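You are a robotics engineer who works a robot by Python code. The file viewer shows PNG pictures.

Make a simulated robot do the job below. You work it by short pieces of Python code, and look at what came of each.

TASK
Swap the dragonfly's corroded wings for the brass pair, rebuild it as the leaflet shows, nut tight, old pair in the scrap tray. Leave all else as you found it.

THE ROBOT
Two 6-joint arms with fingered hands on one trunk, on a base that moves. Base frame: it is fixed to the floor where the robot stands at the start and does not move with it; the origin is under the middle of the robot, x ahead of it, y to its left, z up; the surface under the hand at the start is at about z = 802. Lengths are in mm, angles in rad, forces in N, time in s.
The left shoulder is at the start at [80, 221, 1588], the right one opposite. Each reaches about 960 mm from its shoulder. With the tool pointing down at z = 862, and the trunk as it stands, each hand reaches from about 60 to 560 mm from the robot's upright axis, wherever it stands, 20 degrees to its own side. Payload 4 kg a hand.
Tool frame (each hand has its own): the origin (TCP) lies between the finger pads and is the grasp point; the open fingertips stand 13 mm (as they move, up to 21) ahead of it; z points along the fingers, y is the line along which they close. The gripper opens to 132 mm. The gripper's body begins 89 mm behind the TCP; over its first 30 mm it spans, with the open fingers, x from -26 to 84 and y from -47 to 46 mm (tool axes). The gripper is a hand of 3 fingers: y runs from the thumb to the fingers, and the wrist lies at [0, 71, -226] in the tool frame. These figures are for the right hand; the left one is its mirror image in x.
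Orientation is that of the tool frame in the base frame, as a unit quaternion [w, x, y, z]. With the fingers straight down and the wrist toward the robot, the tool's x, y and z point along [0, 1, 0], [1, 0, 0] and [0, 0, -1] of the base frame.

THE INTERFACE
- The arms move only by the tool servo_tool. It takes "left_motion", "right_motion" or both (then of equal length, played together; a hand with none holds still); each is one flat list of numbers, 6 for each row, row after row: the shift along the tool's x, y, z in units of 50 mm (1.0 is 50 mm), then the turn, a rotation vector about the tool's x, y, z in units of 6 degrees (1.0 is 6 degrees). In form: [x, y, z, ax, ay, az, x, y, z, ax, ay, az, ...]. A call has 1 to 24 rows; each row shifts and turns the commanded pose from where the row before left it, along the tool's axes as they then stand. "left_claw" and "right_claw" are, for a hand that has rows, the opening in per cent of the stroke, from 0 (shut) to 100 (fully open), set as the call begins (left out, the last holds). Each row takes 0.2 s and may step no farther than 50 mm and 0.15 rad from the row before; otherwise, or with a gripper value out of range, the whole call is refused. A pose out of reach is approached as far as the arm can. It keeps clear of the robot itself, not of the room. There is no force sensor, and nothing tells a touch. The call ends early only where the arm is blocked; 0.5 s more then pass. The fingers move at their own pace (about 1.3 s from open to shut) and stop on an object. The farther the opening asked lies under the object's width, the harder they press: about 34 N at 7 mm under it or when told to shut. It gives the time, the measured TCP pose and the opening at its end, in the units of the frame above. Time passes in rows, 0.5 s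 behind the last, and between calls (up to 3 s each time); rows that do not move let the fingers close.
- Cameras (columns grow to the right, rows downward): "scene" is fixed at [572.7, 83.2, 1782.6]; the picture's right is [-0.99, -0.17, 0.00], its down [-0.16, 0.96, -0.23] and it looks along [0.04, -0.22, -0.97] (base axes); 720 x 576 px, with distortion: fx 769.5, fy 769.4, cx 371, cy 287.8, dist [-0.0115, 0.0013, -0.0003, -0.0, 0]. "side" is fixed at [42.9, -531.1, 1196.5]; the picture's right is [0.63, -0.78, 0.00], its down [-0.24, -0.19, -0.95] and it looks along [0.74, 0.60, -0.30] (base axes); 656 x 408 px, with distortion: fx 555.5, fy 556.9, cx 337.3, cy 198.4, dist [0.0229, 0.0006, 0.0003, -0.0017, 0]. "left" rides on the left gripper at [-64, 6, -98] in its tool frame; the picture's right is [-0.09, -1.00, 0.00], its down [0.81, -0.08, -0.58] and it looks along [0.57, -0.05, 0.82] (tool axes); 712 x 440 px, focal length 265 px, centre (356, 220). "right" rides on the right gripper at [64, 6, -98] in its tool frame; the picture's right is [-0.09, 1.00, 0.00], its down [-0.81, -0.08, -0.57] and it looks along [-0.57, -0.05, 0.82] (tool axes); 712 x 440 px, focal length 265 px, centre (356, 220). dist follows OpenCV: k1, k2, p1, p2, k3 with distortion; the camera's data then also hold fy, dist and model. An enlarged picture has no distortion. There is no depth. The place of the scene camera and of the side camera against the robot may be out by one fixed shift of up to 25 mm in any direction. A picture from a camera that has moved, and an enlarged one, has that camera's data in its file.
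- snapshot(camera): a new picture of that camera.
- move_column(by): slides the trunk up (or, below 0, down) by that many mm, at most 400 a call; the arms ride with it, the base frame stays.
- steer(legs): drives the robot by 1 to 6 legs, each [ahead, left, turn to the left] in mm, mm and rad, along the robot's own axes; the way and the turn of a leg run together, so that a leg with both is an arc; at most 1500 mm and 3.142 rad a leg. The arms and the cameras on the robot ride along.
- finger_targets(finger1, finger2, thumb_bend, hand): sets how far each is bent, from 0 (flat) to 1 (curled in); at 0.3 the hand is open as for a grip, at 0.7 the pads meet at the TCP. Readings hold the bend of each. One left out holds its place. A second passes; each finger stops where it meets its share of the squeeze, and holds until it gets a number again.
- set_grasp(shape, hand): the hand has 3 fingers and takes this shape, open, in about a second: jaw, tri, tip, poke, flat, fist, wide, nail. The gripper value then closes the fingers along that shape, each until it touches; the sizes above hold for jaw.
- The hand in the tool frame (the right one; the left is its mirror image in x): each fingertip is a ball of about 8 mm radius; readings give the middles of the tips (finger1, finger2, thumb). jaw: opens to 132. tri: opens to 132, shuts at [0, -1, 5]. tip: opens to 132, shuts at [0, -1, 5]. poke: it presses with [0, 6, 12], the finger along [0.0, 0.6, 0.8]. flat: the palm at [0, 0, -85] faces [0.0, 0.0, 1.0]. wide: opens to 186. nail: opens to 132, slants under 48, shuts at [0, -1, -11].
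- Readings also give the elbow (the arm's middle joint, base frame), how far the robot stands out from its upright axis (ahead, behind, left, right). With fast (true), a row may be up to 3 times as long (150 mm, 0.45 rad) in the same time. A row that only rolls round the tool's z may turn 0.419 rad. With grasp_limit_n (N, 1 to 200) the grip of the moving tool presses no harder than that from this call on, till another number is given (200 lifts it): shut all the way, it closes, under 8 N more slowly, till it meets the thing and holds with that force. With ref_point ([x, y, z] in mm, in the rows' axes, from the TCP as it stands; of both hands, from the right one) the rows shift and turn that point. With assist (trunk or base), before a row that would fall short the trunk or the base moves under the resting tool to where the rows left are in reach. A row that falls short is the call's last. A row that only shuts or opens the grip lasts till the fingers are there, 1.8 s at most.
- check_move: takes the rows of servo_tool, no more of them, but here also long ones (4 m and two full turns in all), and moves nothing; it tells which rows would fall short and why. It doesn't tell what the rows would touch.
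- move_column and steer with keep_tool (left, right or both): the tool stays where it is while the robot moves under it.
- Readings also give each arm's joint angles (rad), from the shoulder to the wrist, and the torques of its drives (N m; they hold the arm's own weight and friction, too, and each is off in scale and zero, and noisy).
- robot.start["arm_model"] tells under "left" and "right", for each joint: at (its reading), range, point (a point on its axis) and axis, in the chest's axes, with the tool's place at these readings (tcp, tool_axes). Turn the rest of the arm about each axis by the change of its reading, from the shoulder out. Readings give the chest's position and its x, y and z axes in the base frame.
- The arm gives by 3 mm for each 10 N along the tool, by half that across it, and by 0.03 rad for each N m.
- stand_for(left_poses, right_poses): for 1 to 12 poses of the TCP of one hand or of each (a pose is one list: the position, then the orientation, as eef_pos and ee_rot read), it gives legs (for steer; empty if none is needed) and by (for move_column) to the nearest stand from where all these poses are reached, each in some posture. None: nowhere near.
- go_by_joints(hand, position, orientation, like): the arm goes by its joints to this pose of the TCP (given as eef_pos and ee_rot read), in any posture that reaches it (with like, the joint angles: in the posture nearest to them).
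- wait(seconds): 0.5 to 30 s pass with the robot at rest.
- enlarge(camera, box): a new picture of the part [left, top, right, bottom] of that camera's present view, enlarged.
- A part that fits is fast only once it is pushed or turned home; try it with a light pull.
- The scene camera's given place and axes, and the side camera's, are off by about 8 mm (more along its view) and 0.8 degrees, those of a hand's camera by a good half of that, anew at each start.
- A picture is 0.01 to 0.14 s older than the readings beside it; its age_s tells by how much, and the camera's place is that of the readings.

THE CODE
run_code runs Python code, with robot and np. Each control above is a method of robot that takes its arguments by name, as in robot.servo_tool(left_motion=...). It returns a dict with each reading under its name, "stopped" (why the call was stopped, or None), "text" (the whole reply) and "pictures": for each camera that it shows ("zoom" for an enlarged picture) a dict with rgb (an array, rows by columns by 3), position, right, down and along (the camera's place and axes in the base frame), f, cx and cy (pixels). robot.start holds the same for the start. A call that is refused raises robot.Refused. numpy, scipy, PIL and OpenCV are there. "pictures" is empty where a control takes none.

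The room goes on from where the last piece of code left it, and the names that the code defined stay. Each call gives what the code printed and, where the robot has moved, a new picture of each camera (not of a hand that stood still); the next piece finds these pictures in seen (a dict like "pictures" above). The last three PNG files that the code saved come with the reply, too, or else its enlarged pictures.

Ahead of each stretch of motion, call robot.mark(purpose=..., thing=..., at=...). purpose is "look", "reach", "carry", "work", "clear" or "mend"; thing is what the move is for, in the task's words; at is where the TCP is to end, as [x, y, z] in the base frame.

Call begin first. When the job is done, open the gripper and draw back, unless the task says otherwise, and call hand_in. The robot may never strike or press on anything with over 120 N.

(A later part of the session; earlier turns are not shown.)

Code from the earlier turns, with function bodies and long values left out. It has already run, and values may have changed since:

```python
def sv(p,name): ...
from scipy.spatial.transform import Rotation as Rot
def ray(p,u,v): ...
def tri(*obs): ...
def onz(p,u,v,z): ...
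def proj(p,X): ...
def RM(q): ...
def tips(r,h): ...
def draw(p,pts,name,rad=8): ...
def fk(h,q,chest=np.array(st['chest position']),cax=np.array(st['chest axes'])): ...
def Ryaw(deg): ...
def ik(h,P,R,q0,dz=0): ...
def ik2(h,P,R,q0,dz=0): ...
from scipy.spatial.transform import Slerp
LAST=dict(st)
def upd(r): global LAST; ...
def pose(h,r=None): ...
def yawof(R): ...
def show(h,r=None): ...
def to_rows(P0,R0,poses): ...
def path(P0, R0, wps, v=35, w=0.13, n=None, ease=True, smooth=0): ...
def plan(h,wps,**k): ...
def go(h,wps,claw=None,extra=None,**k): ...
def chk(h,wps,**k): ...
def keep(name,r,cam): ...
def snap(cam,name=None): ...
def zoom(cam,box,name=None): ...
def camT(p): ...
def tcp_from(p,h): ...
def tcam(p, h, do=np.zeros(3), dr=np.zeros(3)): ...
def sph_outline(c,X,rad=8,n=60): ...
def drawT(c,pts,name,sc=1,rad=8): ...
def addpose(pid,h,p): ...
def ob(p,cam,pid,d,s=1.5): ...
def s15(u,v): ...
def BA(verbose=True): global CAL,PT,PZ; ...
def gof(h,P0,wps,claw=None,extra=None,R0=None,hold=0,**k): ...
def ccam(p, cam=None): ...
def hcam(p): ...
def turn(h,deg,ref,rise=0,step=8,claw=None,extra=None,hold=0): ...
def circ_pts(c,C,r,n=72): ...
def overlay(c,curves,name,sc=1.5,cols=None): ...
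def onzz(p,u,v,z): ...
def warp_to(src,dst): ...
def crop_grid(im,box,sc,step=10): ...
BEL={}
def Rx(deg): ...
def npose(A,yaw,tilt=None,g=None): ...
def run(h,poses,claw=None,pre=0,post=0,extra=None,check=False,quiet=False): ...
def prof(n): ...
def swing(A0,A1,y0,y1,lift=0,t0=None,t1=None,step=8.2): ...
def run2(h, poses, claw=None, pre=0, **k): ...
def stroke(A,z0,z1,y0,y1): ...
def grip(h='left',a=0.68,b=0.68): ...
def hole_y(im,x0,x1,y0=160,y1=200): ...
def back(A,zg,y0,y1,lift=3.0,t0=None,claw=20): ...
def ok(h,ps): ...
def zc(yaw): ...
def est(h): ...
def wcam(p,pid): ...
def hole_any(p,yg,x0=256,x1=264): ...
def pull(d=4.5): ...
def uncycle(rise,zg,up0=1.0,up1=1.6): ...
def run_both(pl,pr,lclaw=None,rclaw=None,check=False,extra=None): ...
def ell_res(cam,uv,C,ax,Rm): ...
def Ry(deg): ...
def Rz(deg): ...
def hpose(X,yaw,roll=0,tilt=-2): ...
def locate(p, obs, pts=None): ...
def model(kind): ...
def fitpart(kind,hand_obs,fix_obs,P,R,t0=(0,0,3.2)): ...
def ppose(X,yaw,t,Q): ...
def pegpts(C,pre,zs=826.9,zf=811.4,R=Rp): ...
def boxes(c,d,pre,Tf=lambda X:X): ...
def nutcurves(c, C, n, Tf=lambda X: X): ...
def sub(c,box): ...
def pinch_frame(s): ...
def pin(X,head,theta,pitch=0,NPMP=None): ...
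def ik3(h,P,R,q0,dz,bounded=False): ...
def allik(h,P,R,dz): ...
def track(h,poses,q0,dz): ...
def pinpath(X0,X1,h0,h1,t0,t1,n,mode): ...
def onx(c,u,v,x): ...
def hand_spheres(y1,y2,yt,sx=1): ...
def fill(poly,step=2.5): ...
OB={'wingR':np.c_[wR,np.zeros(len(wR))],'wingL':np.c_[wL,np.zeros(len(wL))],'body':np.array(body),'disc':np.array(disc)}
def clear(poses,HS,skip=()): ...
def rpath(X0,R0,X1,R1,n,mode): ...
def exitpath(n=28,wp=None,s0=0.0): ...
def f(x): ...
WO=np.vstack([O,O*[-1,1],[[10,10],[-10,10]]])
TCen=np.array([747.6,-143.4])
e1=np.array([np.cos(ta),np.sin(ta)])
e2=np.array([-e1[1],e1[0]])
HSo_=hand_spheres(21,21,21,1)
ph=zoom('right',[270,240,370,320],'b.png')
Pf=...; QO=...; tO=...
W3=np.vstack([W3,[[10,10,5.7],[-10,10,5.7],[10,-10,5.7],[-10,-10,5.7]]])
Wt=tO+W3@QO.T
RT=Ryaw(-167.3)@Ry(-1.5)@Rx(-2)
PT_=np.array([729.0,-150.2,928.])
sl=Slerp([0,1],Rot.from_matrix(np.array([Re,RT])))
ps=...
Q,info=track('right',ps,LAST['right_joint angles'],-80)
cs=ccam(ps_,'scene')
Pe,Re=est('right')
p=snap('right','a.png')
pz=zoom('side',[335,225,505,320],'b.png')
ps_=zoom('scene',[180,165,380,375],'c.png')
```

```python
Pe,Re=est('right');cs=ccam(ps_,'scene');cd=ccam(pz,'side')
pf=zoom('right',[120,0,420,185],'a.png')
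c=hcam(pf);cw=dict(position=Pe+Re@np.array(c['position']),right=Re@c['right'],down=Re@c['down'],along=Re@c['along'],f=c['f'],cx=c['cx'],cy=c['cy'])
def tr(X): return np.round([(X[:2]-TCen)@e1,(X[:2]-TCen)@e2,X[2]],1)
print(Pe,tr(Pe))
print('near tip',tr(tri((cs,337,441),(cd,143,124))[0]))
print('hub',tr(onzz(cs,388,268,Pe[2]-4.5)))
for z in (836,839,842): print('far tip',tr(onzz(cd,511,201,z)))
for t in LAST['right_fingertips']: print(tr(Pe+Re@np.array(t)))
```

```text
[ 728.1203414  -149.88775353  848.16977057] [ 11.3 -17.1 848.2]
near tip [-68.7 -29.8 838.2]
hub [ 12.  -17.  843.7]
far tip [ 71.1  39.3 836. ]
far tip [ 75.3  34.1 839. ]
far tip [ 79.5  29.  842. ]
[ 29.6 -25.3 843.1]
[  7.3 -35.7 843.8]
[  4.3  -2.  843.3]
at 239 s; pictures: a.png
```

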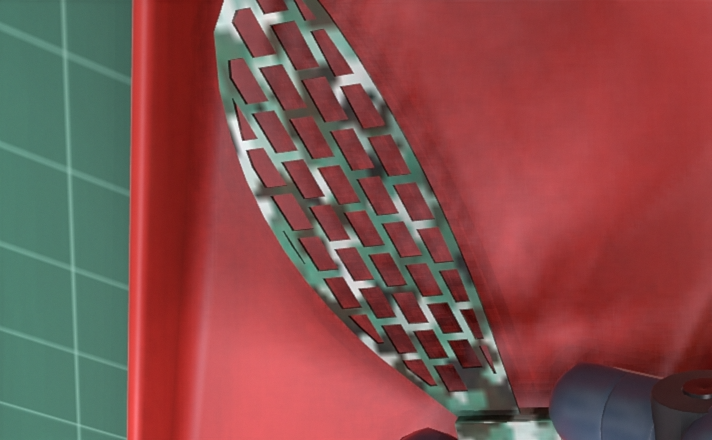

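```python
BEL['right']=(Pe,Re)
tg=Pe+np.r_[e2*2.8,-18.0]
ps=path(Pe,Re,[(Pe+np.r_[e2*2.5,-6],Re),(tg,Re)],n=5)
if ok('right',ps):
    r=run('right',ps)
    p=snap('right','a.png');pz=zoom('side',[335,225,505,320],'b.png');ps_=zoom('scene',[230,220,350,340],'c.png')
```

```text
every row is in reach
right [ 731.5 -151.6  830.9] yaw -167.15 z-axis [-0.034   0.0246 -0.9991] w 16.8 tips [[12.6, 15.6, 5.1], [-12.5, 15.3, 5.9], [1.0, -16.8, 4.4]] q [-0.082, 0.646, 0.0, 0.766, 0.162, -0.752, 2.93] tq [-0.36, 19.28, 0.87, 6.75, 0.16, 0.44, -0.06] t 240.8 trunk [-680.0, 160.0]
   belief [ 730.8 -150.6  830.2] err [ 0.7 -1.   0.7]
at 241 s; pictures: scene, right, side, a.png, b.png, c.png
```

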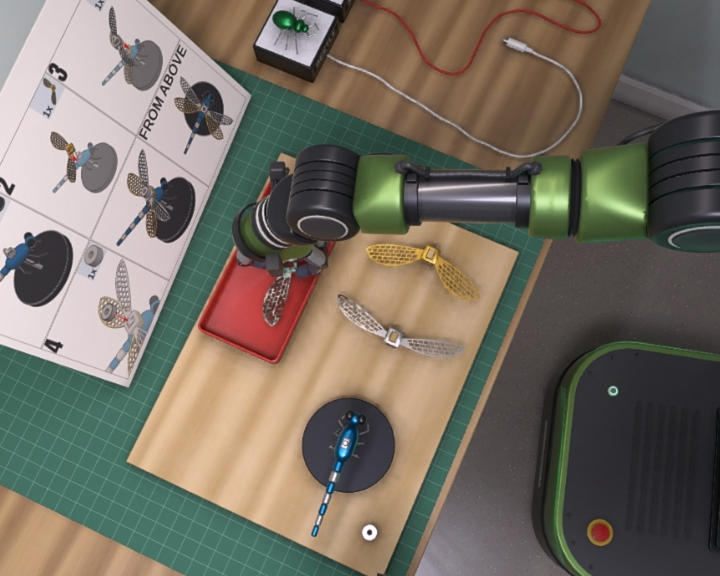

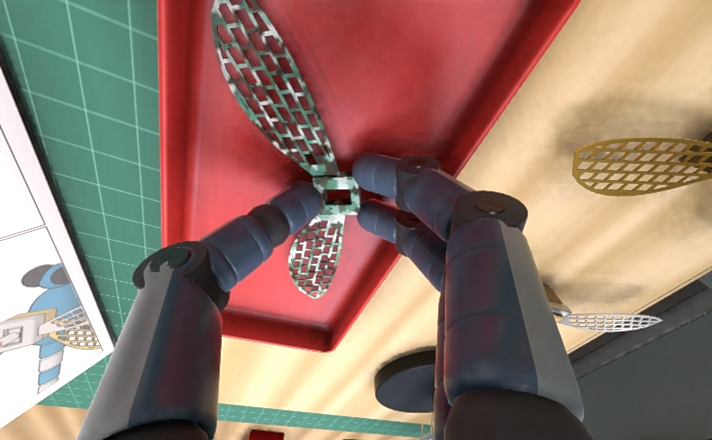

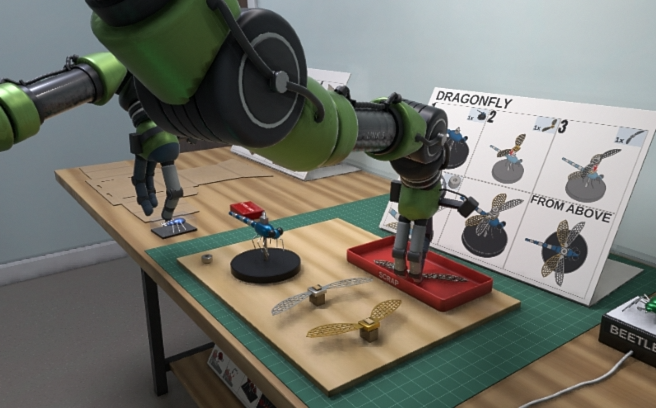

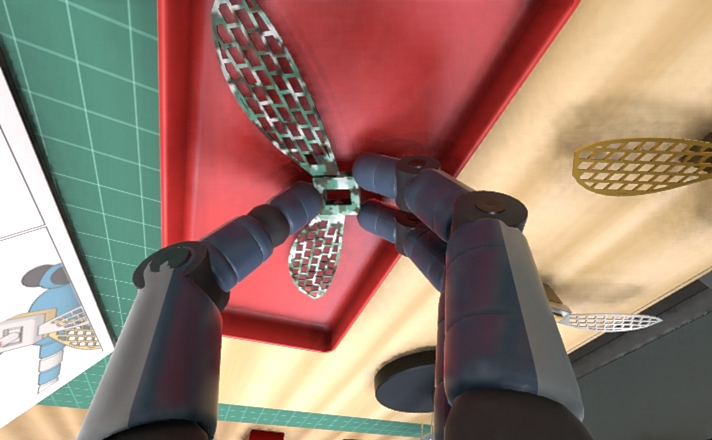

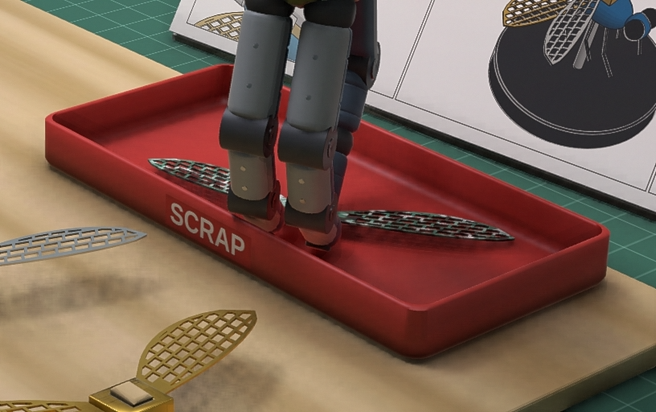

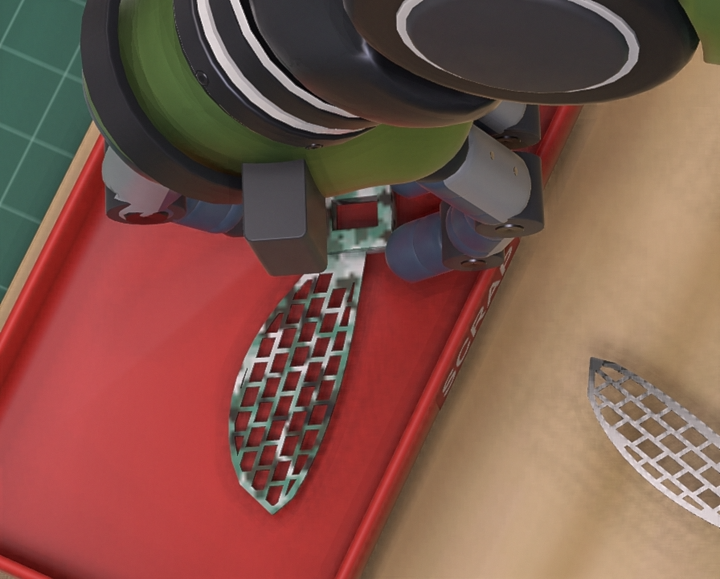

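```python
robot.mark(purpose='clear',thing='corroded wings',at=[731,-151,911])
r=upd(robot.finger_targets(thumb_bend=0.59,hand='right'));show('right')
p=zoom('right',[230,110,460,290],'a.png');pz=zoom('side',[335,225,505,320],'b.png')
```

```text
right [ 730.2 -152.7  831. ] yaw -167.23 z-axis [-0.0312  0.025  -0.9992] w 27.9 tips [[12.6, 15.6, 5.1], [-12.5, 15.3, 5.9], [0.5, -25.6, 3.5]] q [-0.082, 0.646, 0.0, 0.768, 0.162, -0.752, 2.929] tq [-0.35, 16.39, 0.75, 6.2, 0.01, 0.25, 0.01] t 242.2 trunk [-680.0, 160.0]
at 242 s; pictures: scene, right, side, a.png, b.png
```

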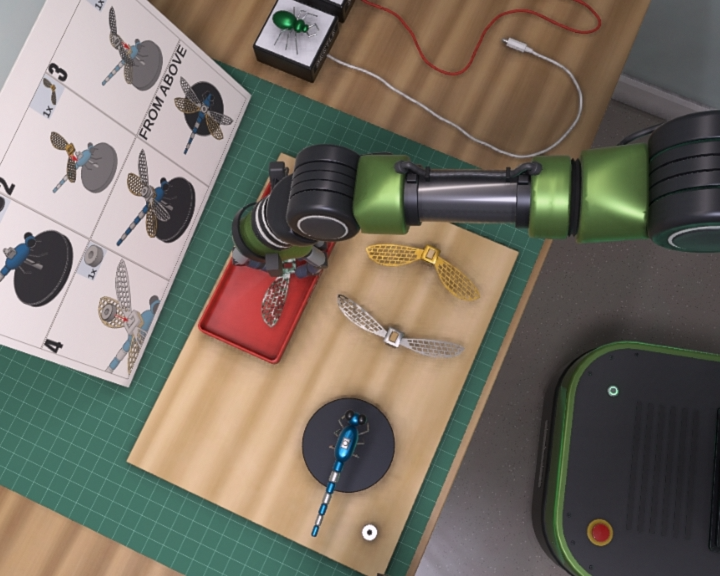

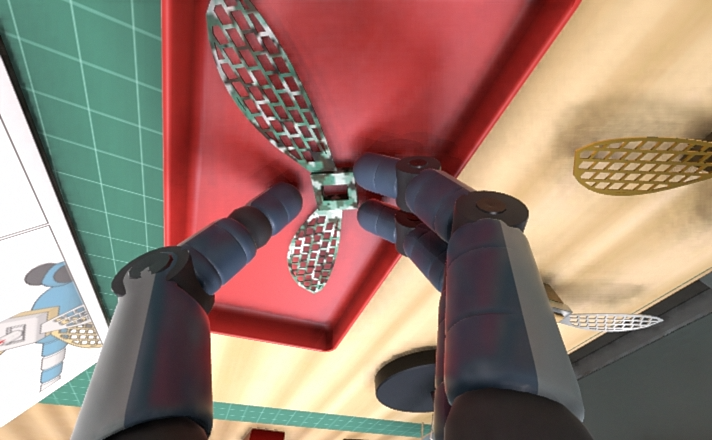

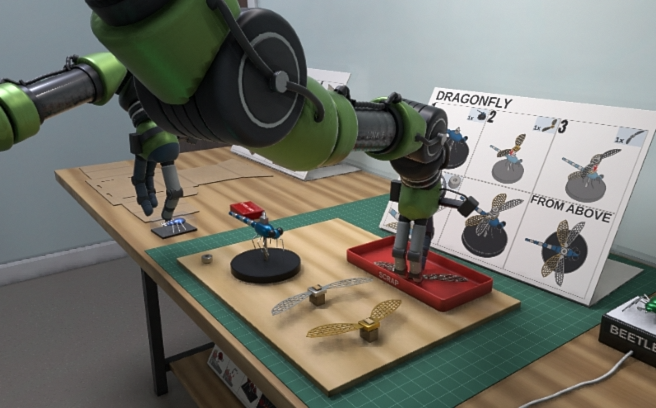

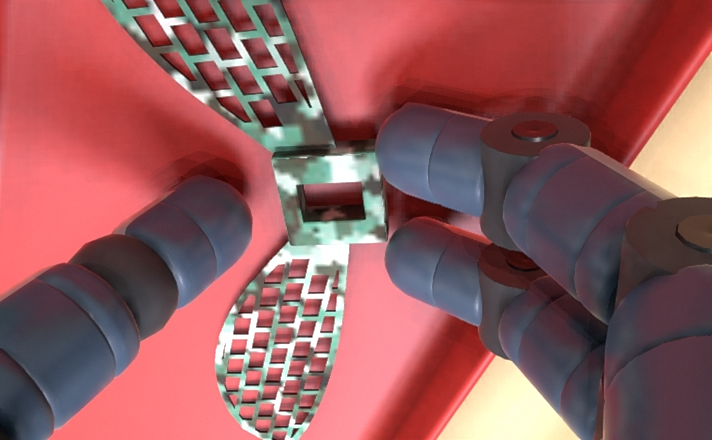

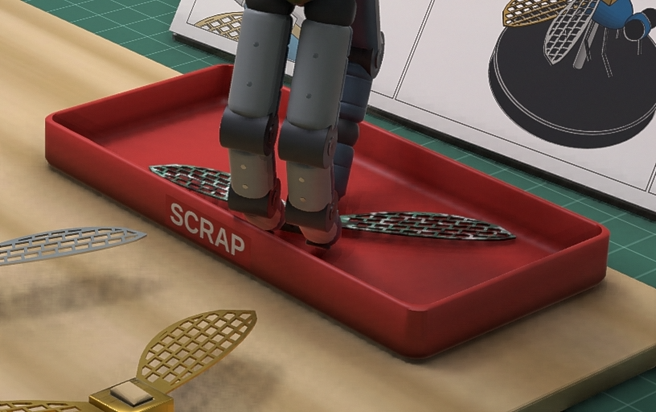

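```python
r=upd(robot.move_column(by=80));show('right');show('left')
for h in BEL: BEL[h]=est(h)
print(BEL)
pb=zoom('scene',[400,232,460,280],'a.png');pbs=zoom('side',[345,310,395,345],'b.png');pn=zoom('side',[192,248,222,270],'c.png')
```

```text
right [ 730.3 -152.3  908.9] yaw -167.22 z-axis [-0.0353  0.0231 -0.9991] w 29.2 tips [[12.6, 15.6, 5.1], [-12.5, 15.3, 5.9], [0.1, -27.6, 3.9]] q [-0.082, 0.644, 0.0, 0.775, 0.161, -0.761, 2.932] tq [-0.05, 19.24, 0.45, 8.15, -0.06, 0.41, 0.0] t 243.7 trunk [-760.0, 80.0]
left [559.1 241.  969.9] yaw 85.06 z-axis [ 8.00e-04  6.40e-02 -9.98e-01] w 49.4 tips [[-11.9, 44.2, 4.3], [12.1, 19.1, 5.1], [-0.5, -18.5, 3.9]] q [0.159, 0.297, 0.0, 1.51, 0.654, -1.906, 1.518] tq [0.8, 16.08, 0.23, 7.51, 0.52, -0.1, 0.01] t 243.7 trunk [-760.0, 80.0]
{'left': (array([559.39750169, 242.34635669, 969.86084676]), array([[-9.96303235e-01,  8.59028350e-02,  7.53340827e-04],
       [ 8.57749469e-02,  9.94259023e-01,  6.39660297e-02],
       [ 4.74584738e-03,  6.37941801e-02, -9.97951792e-01]])), 'right': (array([ 730.64819831, -151.75592129,  909.17560778]), array([[ 0.220196  , -0.97481651, -0.0353057 ],
       [-0.97498455, -0.22107019,  0.02308903],
       [-0.03031261,  0.0293384 , -0.99910981]]))}
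at 244 s; pictures: scene, right, left, side, a.png, b.png, c.png
```

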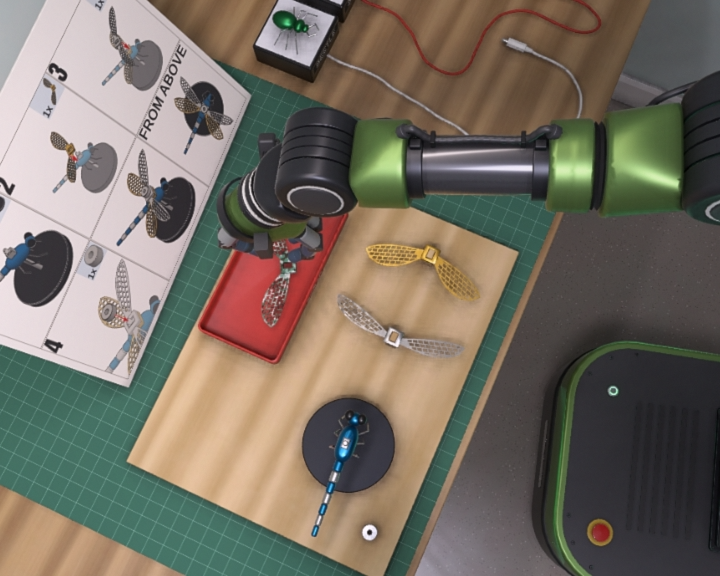

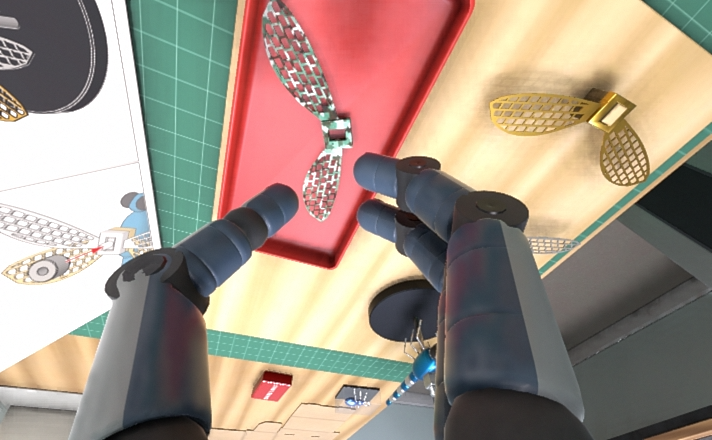

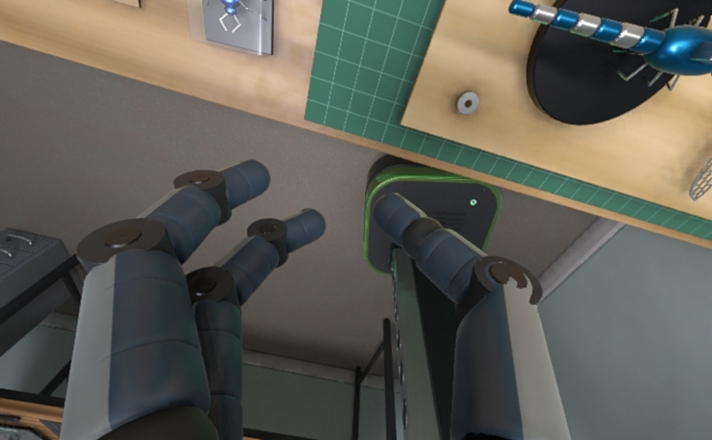

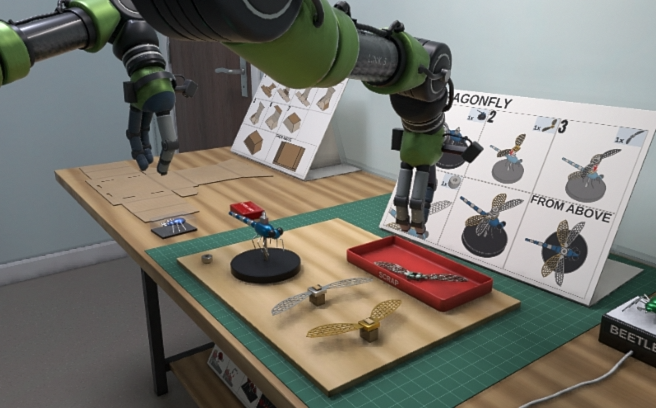

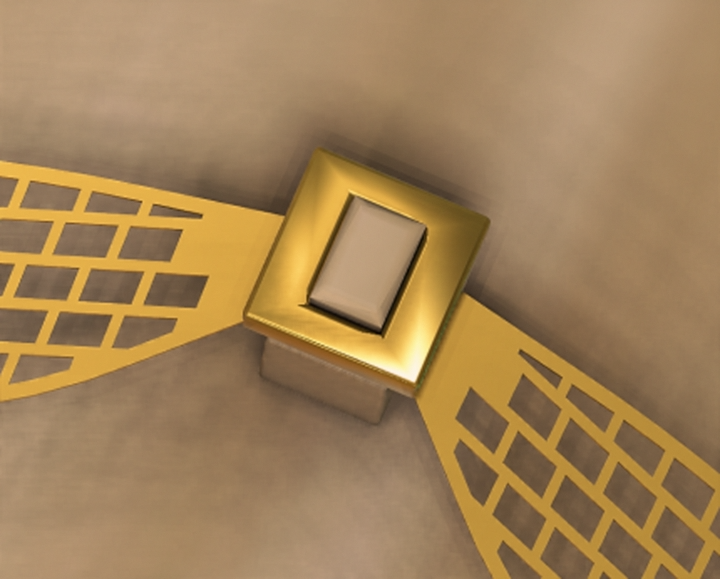

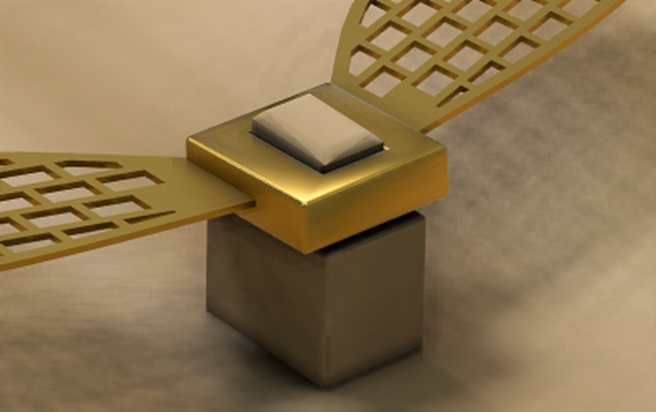

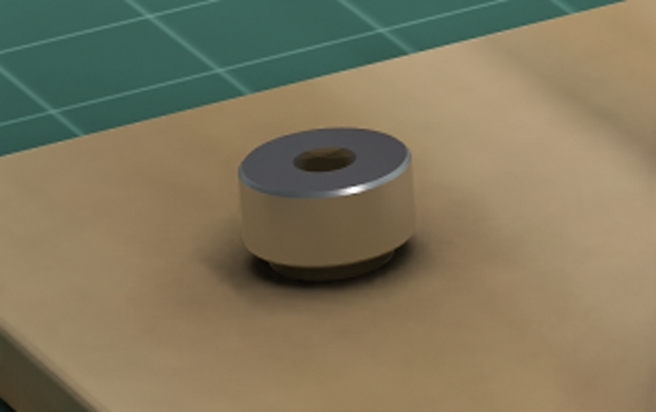

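```python
cs=ccam(pb,'scene');cd=ccam(pbs,'side')
BH={}
for k,a,b in (('FL',(321,149),(446,145)),('FR',(490,219),(304,204)),('BR',(416,385),(188,140)),('BL',(244,317),(331,83))):
    X,e=tri((cs,*a),(cd,*b));BH[k]=X;print(k,X,e)
print('peg',tri((cs,369,256),(cd,318,121)))
def hubframe(H):
    C=sum(H[k] for k in('FL','FR','BL','BR'))/4;y=H['FL']+H['FR']-H['BL']-H['BR'];x=H['FL']+H['BL']-H['FR']-H['BR']
    x=x/np.linalg.norm(x);y=y/np.linalg.norm(y);U,_,Vt=np.linalg.svd(np.c_[x,y,np.cross(x,y)]);R=U@Vt
    print('centre',C.round(2),'yaw %.1f pitch(front up) %.1f roll(+x up) %.1f'%(yawof(R),np.degrees(np.arcsin(R[2,1])),np.degrees(np.arcsin(R[2,0]))));return C,R
CB,RB=hubframe(BH)
ps1=zoom('scene',[340,500,400,555]);print('nut',tri((ccam(ps1,'scene'),355,341),(ccam(pn,'side'),324,159)))
pl_=zoom('scene',[0,0,260,400],'a.png');pl2=zoom('side',[375,85,635,305],'b.png')
pt1=zoom('scene',[355,230,490,310],'c.png')
```

```text
FL [ 563.1 -203.2  834.9] [0.0, 0.0]
FR [ 544.4 -198.3  834.8] [0.1, 0.1]
BR [ 549.4 -179.7  833.3] [0.2, 0.2]
BL [ 568.5 -184.3  833.2] [0.1, 0.1]
peg (array([ 556.3, -191.7,  836.8]), [0.2, 0.2])
centre [ 556.35 -191.38  834.05] yaw -104.8 pitch(front up) 4.7 roll(+x up) 0.1
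nut (array([578.2, 153.6, 822.9]), [0.0, 0.0])
at 244 s; pictures: a.png, b.png, c.png
```

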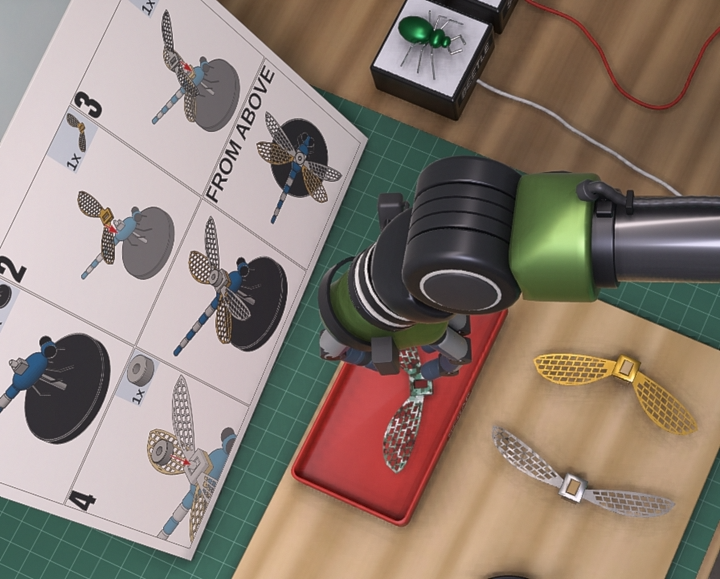

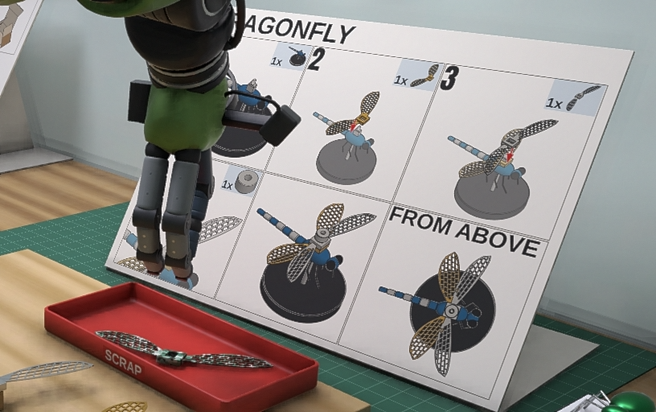

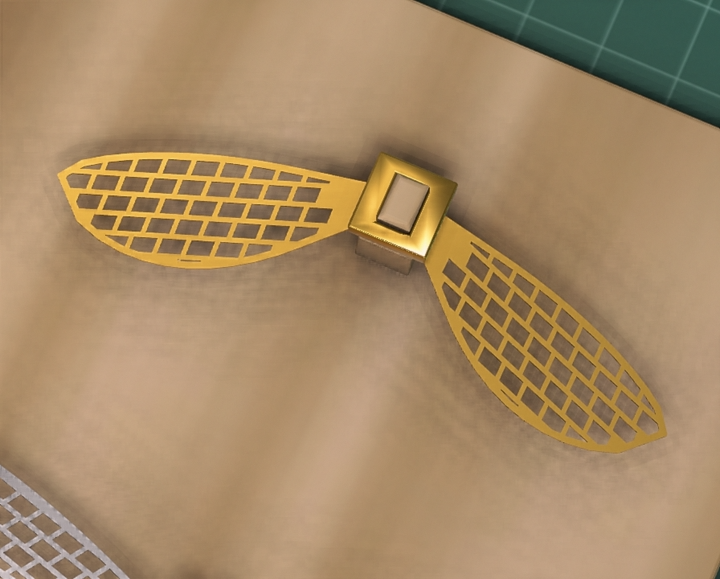

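```python
OBW={k:OB.pop(k) for k in('wingR','wingL')} if 'wingR' in OB else OBW
NUT=np.array([578.25,153.5,822.7])
preL=npose([NUT[0],NUT[1],839],85)
pl=path(*BEL['left'],[npose([574,175,895],85),npose([NUT[0],NUT[1],860],85),preL],n=14,smooth=1)
def bpose(X,yaw,tilt,g=(0,0.3,2.5),roll=0):
    R=Ryaw(yaw)@Ry(roll)@Rx(tilt);return np.array(X,float)-R@np.array(g),R
preR=bpose(CB+[0,0,17],-104.8,-6)
pr=path(*BEL['right'],[bpose([600,-182,892],-116,-5),bpose(CB+[2,0,36],-104.8,-6),preR],n=14,smooth=1)
print(clear(pl,HSo_))
for h,ps in(('left',pl),('right',pr)):
    print(track(h,ps,LAST[h+'_joint angles'],-80)[1],np.abs(np.array(to_rows(*BEL[h],ps)).reshape(-1,6)).max(0).round(2))
if run_both(pl,pr,check=True):
    robot.mark(purpose='reach',thing='nut and brass wings',at=preL[0].tolist())
    r=run_both(pl,pr,lclaw=20,rclaw=20.5)
    p=zoom('right',[265,135,425,265],'a.png');pL=zoom('left',[280,130,430,260],'b.png');pn=zoom('side',[180,225,240,270],'c.png')
```

```text
{'body': (32.0, 13, 17), 'disc': (24.0, 13, 14), 'board': (15.9, 13, 19)}
{'cost': np.float64(0.0), 'margin': np.float64(0.13), 'sing': np.float64(1.46), 'elb': np.float64(1.0), 'step': np.float64(0.05)} [0.06 0.19 0.23 0.   0.01 0.  ]
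{'cost': np.float64(0.0), 'margin': np.float64(0.13), 'sing': np.float64(0.76), 'elb': np.float64(0.76), 'step': np.float64(0.13)} [0.28 0.28 0.24 0.08 0.09 0.91]
every row is in reach
left fingertips at the last pose, as now bent (base frame): [[594.0, 193.0, 841.0], [568.0, 170.0, 840.0], [577.0, 132.0, 839.0]]
right fingertips at the last pose, as now bent (base frame): [[563.0, -209.0, 852.0], [540.0, -202.0, 852.0], [563.0, -164.0, 848.0]]
left [579.4 150.2 843.9] yaw 85.30 z-axis [ 0.0064  0.0577 -0.9983] w 26.3 tips [[-12.2, 20.4, 5.2], [11.9, 21.5, 5.8], [-0.2, -21.9, 4.5]] q [-0.026, 0.365, 0.0, 1.04, 0.644, -1.468, 1.422] tq [-0.03, 16.28, 0.13, 6.62, 0.5, 0.01, -0.06] t 247.0 trunk [-760.0, 80.0]
   belief [578.  150.9 843.1] err [ 1.4 -0.7  0.8]
right [ 555.5 -191.9  856.4] yaw -104.84 z-axis [-0.0298 -0.1049 -0.994 ] w 28.8 tips [[12.3, 21.1, 4.6], [-11.6, 22.7, 5.5], [0.3, -23.0, 4.3]] q [0.031, 0.229, 0.0, 1.279, 0.585, -1.391, 1.724] tq [-1.07, 12.35, 0.72, 6.96, 0.38, 0.25, -0.01] t 247.0 trunk [-760.0, 80.0]
   belief [ 556.5 -190.8  853.5] err [-1.  -1.1  2.9]
at 247 s; pictures: scene, right, left, side, a.png, b.png, c.png
```

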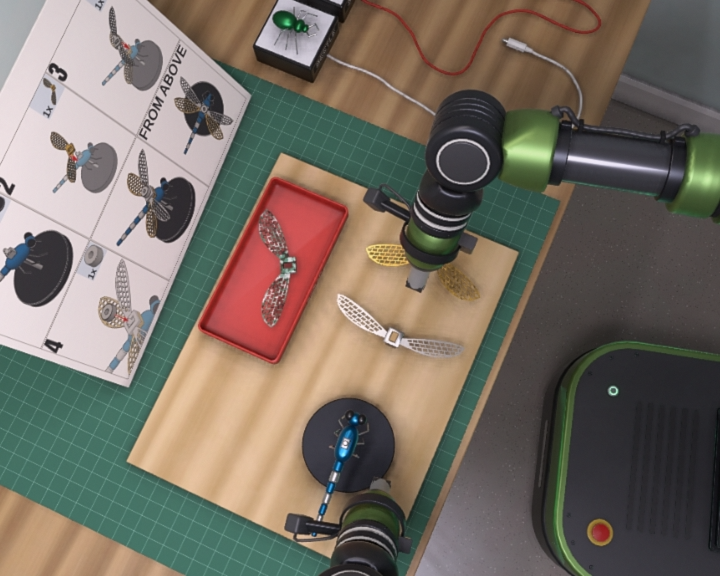

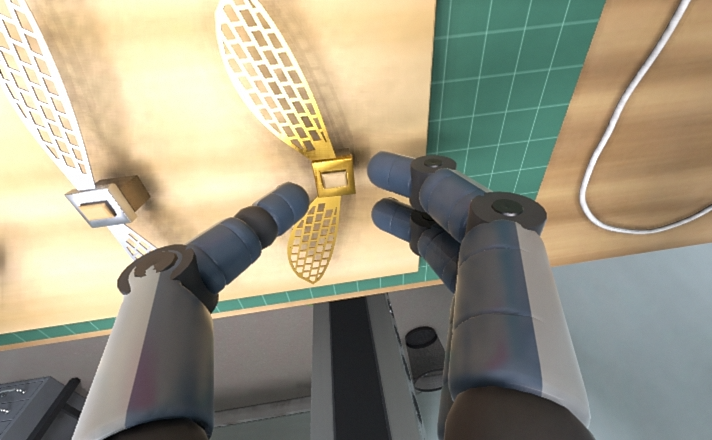

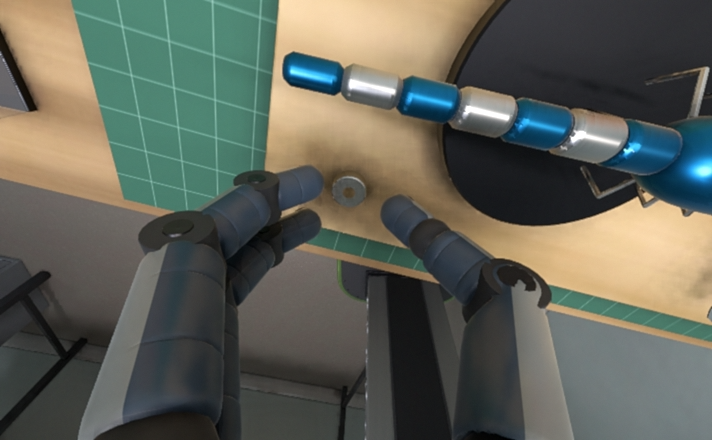

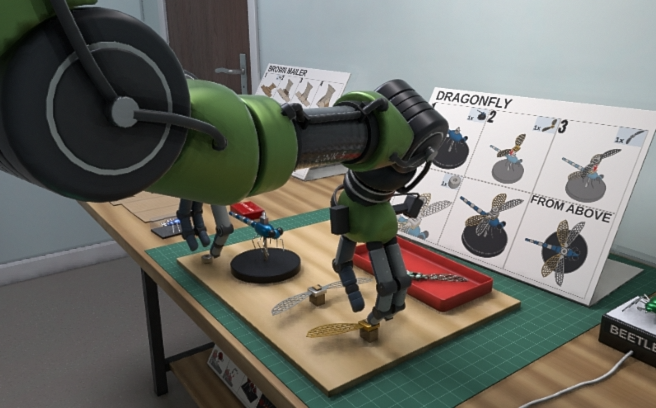

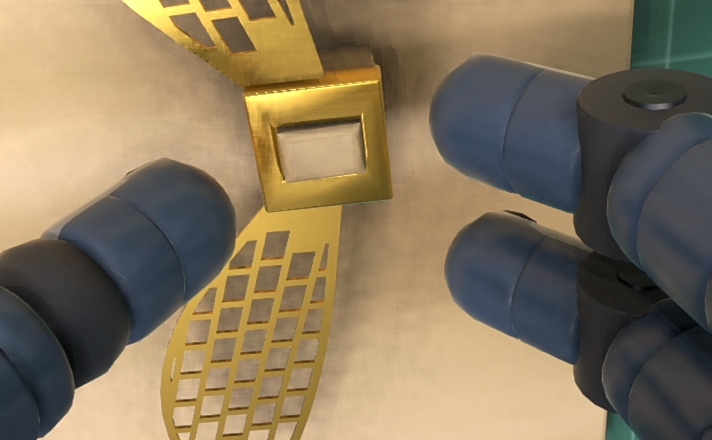

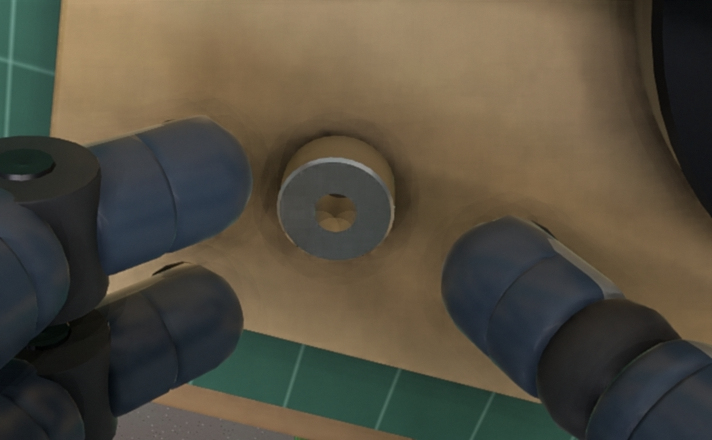

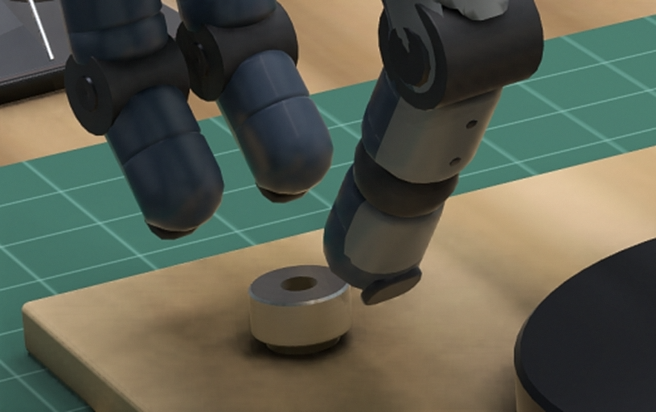

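```python
Pe,Re=est('left');pL['P']=Pe;pL['R']=Re
Pl,res=locate(pL,dict(n=(335.3,212)),dict(n=NUT));print('left',Pe,Pl,res,'nut in tool',Re.T@(NUT-Pl))
cd=ccam(pn,'side')
drawT(cd,[Pl+Re@np.array(t) for t in LAST['left_fingertips']],'a.png',1.5,8)
c=hcam(pL);overlay(c,nutcurves(c,NUT-[0,0,11],np.array([0,0,-1.]),lambda X:Re.T@(X-Pl)),'b.png')
Pr,Rr=est('right');p['P']=Pr
Pr2,res=locate(p,dict(FL=(381,82),FR=(392,199),BR=(266,211),BL=(245,94)),BH);print('right',Pr,Pr2,res,'hub in tool',Rr.T@(CB-Pr2))
```

```text
left [579.27466795 150.61846012 843.50679147] [578.89409842 150.73407232 843.724406  ] [-0.   0.1 -0.5  0.2  0.3] nut in tool [ 0.90270912  1.47832223 21.14451574]
right [ 555.12406436 -191.15337589  855.9261513 ] [ 555.04141524 -191.82149737  855.49974863] [-1.2  0.6  0.2  0.1  3.3 -0.3 -1.9 -0.6 -0.1 -1.  -0.6] hub in tool [ 1.19132822 -3.10056106 21.23607139]
at 247 s; pictures: a.png, b.png
```

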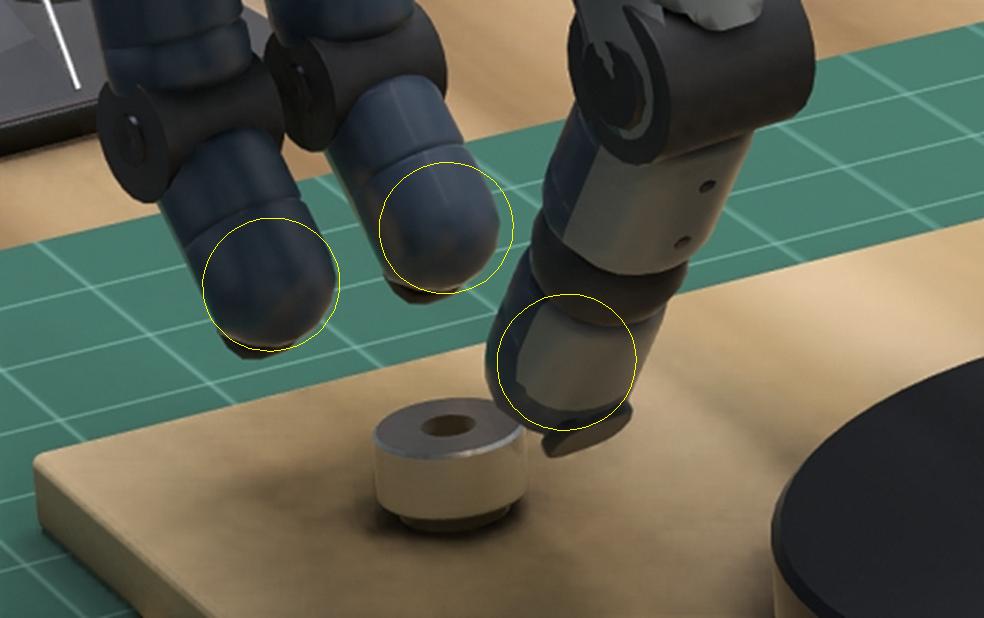

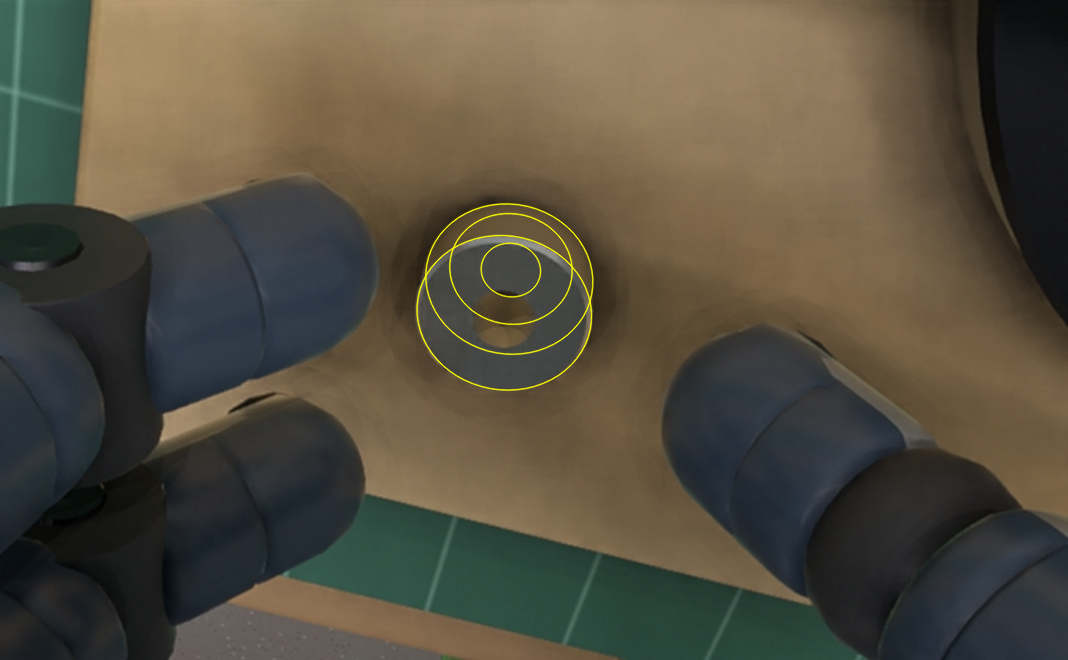

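```python
BEL['left']=(np.array([578.7,150.8,843.7]),Re);BEL['right']=(np.array([555.05,-191.7,855.6]),Rr)
gL=npose([NUT[0],NUT[1],821.1],85);gR=bpose(CB,-104.8,-6)
pl=path(*BEL['left'],[(gL[0]+[0,0,9],gL[1]),gL],n=6);pr=path(*BEL['right'],[(gR[0]+[0,0,10],gR[1]),gR],n=6)
robot.mark(purpose='reach',thing='nut and brass wings',at=gL[0].tolist())
r=run_both(pl,pr)
p=zoom('right',[265,135,425,265],'a.png');pL=zoom('left',[280,150,430,260],'b.png');pn=zoom('side',[180,235,240,275],'c.png')
```

```text
left [578.1 150.9 827.8] yaw 84.50 z-axis [ 0.0107  0.0556 -0.9984] w 26.7 tips [[-12.2, 20.4, 5.2], [11.9, 21.5, 5.8], [-0.2, -21.9, 4.5]] q [-0.026, 0.382, 0.0, 0.963, 0.649, -1.426, 1.377] tq [0.59, 15.45, 0.27, 5.48, 0.27, -0.09, -0.07] t 248.5 trunk [-760.0, 80.0]
   belief [578.  150.9 825.2] err [0.1 0.  2.6]
right [ 557.1 -189.9  835.6] yaw -104.96 z-axis [-0.0276 -0.1031 -0.9943] w 28.8 tips [[12.3, 21.1, 4.6], [-11.6, 22.7, 5.5], [0.3, -23.0, 4.3]] q [0.03, 0.25, 0.0, 1.19, 0.592, -1.333, 1.688] tq [-0.32, 13.7, 0.61, 6.92, 0.41, 0.22, 0.02] t 248.5 trunk [-760.0, 80.0]
   belief [ 556.5 -190.8  836.5] err [ 0.6  0.9 -0.9]
at 248 s; pictures: scene, right, left, side, a.png, b.png, c.png
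```

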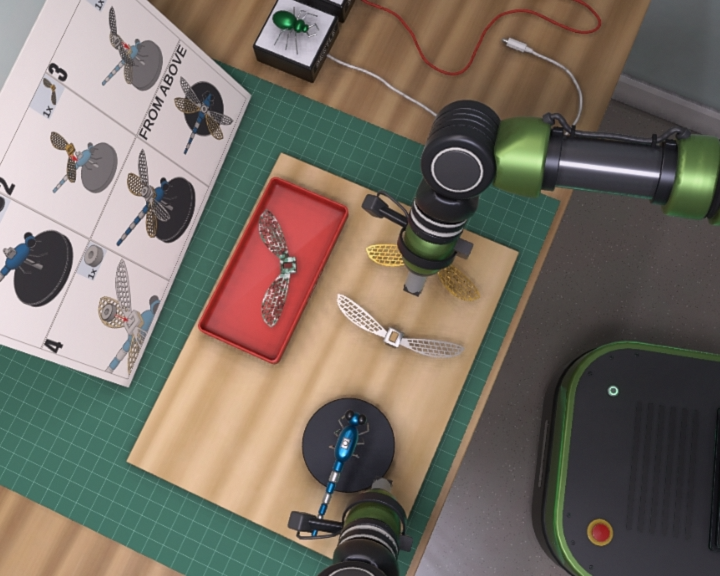

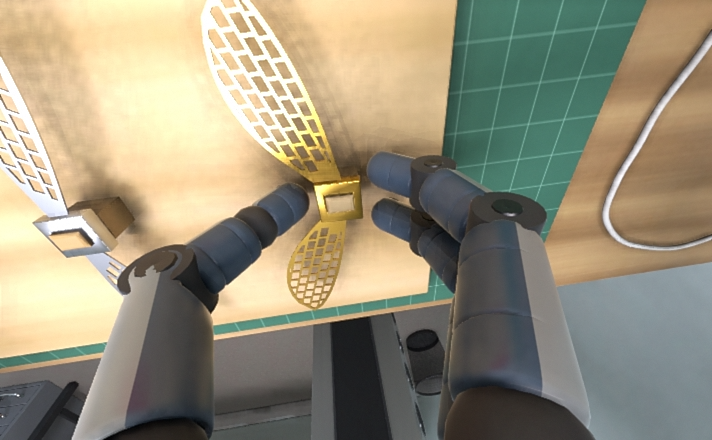

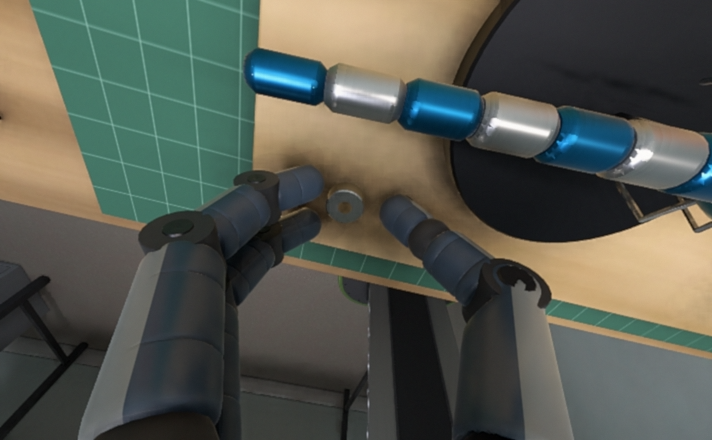

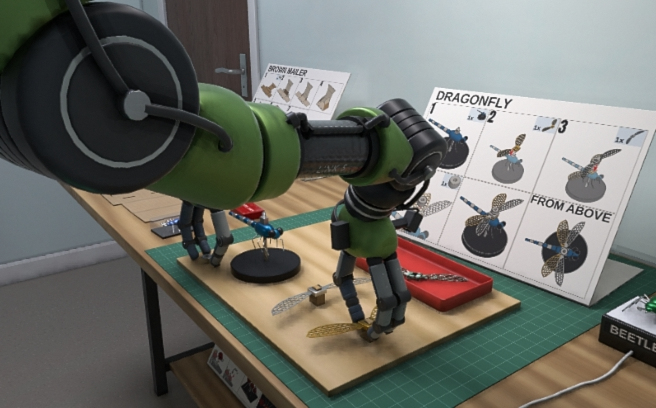

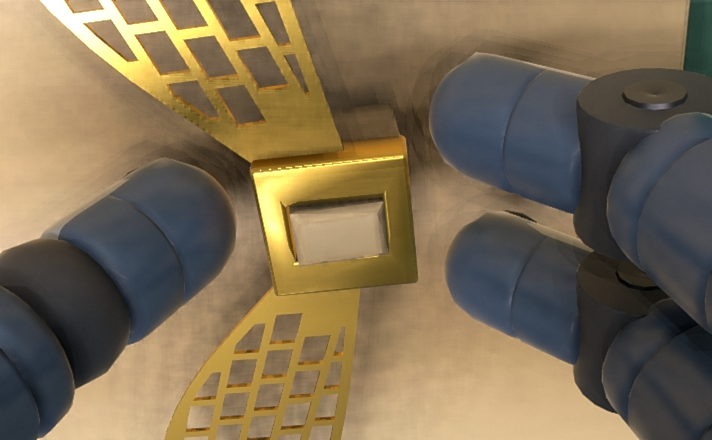

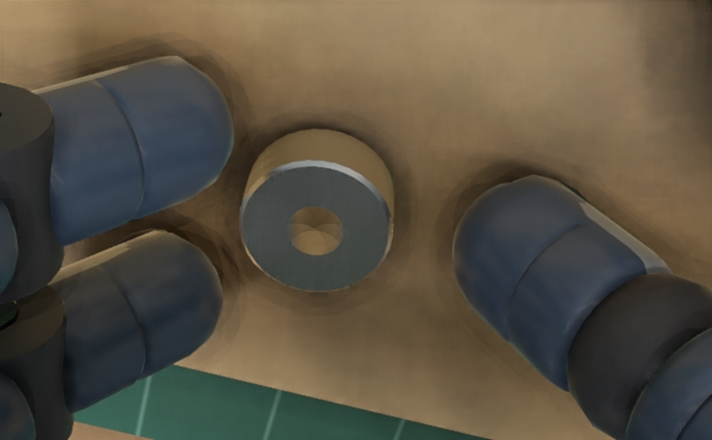

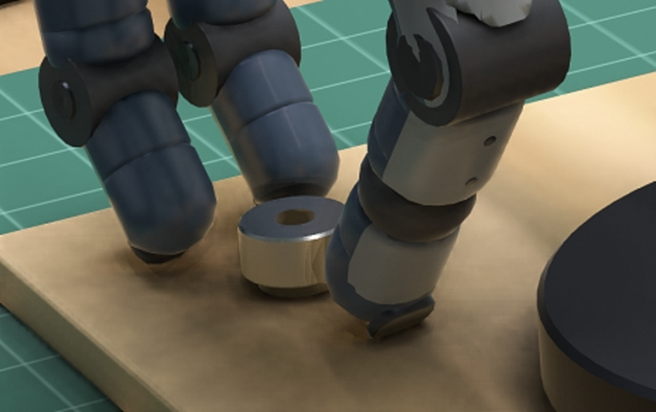

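```python
Pe,Re=est('left');pL['P']=Pe;pL['R']=Re
Pl,res=locate(pL,dict(n=(316,230.5)),dict(n=NUT));print('left',Pe,Pl,res,'nut in tool',Re.T@(NUT-Pl))
for t in LAST['left_fingertips']: print((Pl+Re@np.array(t)).round(1))
cd=ccam(pn,'side')
drawT(cd,[Pl+Re@np.array(t) for t in LAST['left_fingertips']],'a.png',1.5,8)
for uv in ((372,338),(160,264)): print('nail on board ->',onzz(cd,*uv,811.4).round(1))
Pr,Rr=est('right');p['P']=Pr
Pr2,res=locate(p,dict(FL=(406,156),FR=(417,282),BR=(274,295),BL=(251,171)),BH);print('right',Pr,Pr2,res,'hub in tool',Rr.T@(CB-Pr2))
```

```text
left [577.68499942 149.91643626 827.43987997] [577.83175162 150.10941505 827.36728536] [-0.  -0.   0.2  0.3 -0.1] nut in tool [-0.06567061  3.14676758  4.85263761]
[592.  169.5 823.4]
[568.1 172.9 822.7]
[576.  128.6 821.6]
nail on board -> [571.6 127.7 811.4]
nail on board -> [568.7 177.1 811.4]
right [ 557.45042106 -189.96015124  834.96235865] [ 556.81127763 -191.41394355  834.60521243] [-1.1  1.2 -0.1  0.1  4.1  0.1 -2.2 -1.5 -0.9 -2.1 -0.5] hub in tool [-0.45564899  0.02171625  0.56077348]
at 248 s; pictures: a.png
```

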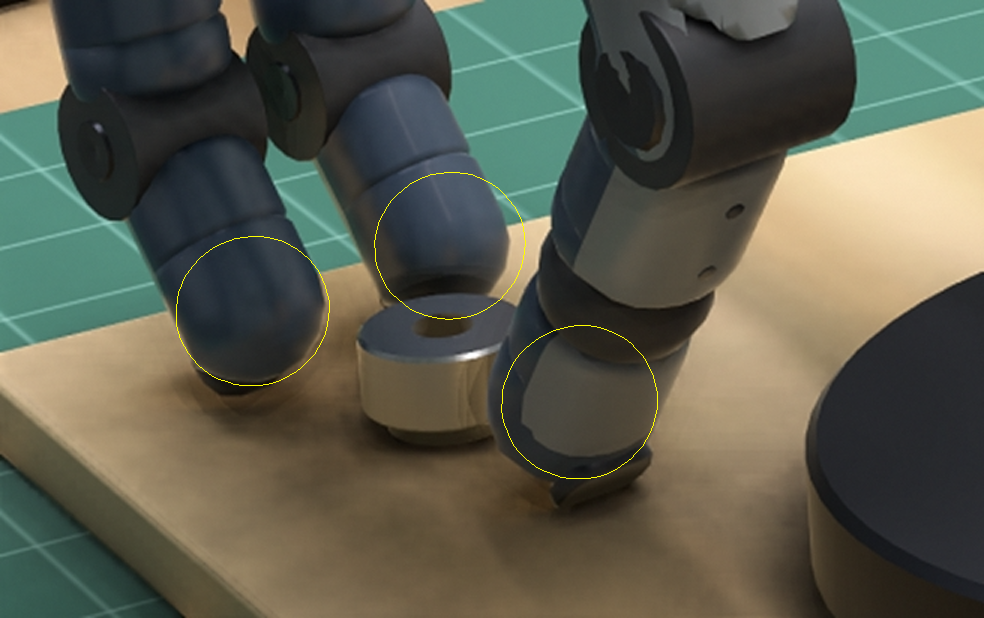

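```python
th=Pl+Re@np.array([0,-21.9,4.5])
Rn=Ryaw(84.7)@Rx(-0.3);Pn=th-Rn@np.array([0,-21.9,4.5])+np.array([0.1,0.5,-1.4])
print(BEL['left'][0],Pn)
pl=path(*BEL['left'],[(Pn,Rn)],n=2)
Pb,Rb=BEL['right'];pr=path(Pb,Rb,[(Pb+[-0.3,0,2.0],Rb)],n=2)
r=run_both(pl,pr)
p=zoom('right',[265,135,425,265],'a.png');pL=zoom('left',[280,150,430,260],'b.png');pn=zoom('side',[180,235,240,275],'c.png')
```

```text
[578.01833723 150.85208238 825.24546314] [577.90537173 150.87739207 824.85564067]
left [579.6 149.9 825.6] yaw 84.04 z-axis [ 0.0024  0.0079 -1.    ] w 25.3 tips [[-12.2, 20.4, 5.2], [12.8, 21.1, 5.9], [-0.5, -20.7, 4.4]] q [-0.003, 0.396, 0.0, 0.929, 0.695, -1.442, 1.337] tq [0.23, 14.72, -0.18, 5.08, 0.24, -0.26, -0.09] t 249.3 trunk [-760.0, 80.0]
   belief [577.9 150.9 824.9] err [ 1.7 -1.   0.7]
right [ 556.2 -189.7  838.5] yaw -104.96 z-axis [-0.0276 -0.1031 -0.9943] w 28.8 tips [[12.3, 21.1, 4.6], [-11.6, 22.7, 5.5], [0.3, -23.0, 4.3]] q [0.03, 0.246, 0.0, 1.199, 0.592, -1.339, 1.693] tq [-0.24, 12.54, 0.72, 7.57, 0.33, 0.1, -0.02] t 249.3 trunk [-760.0, 80.0]
   belief [ 556.2 -190.8  838.5] err [ 0.   1.1 -0. ]
at 249 s; pictures: scene, side, a.png, b.png, c.png
```

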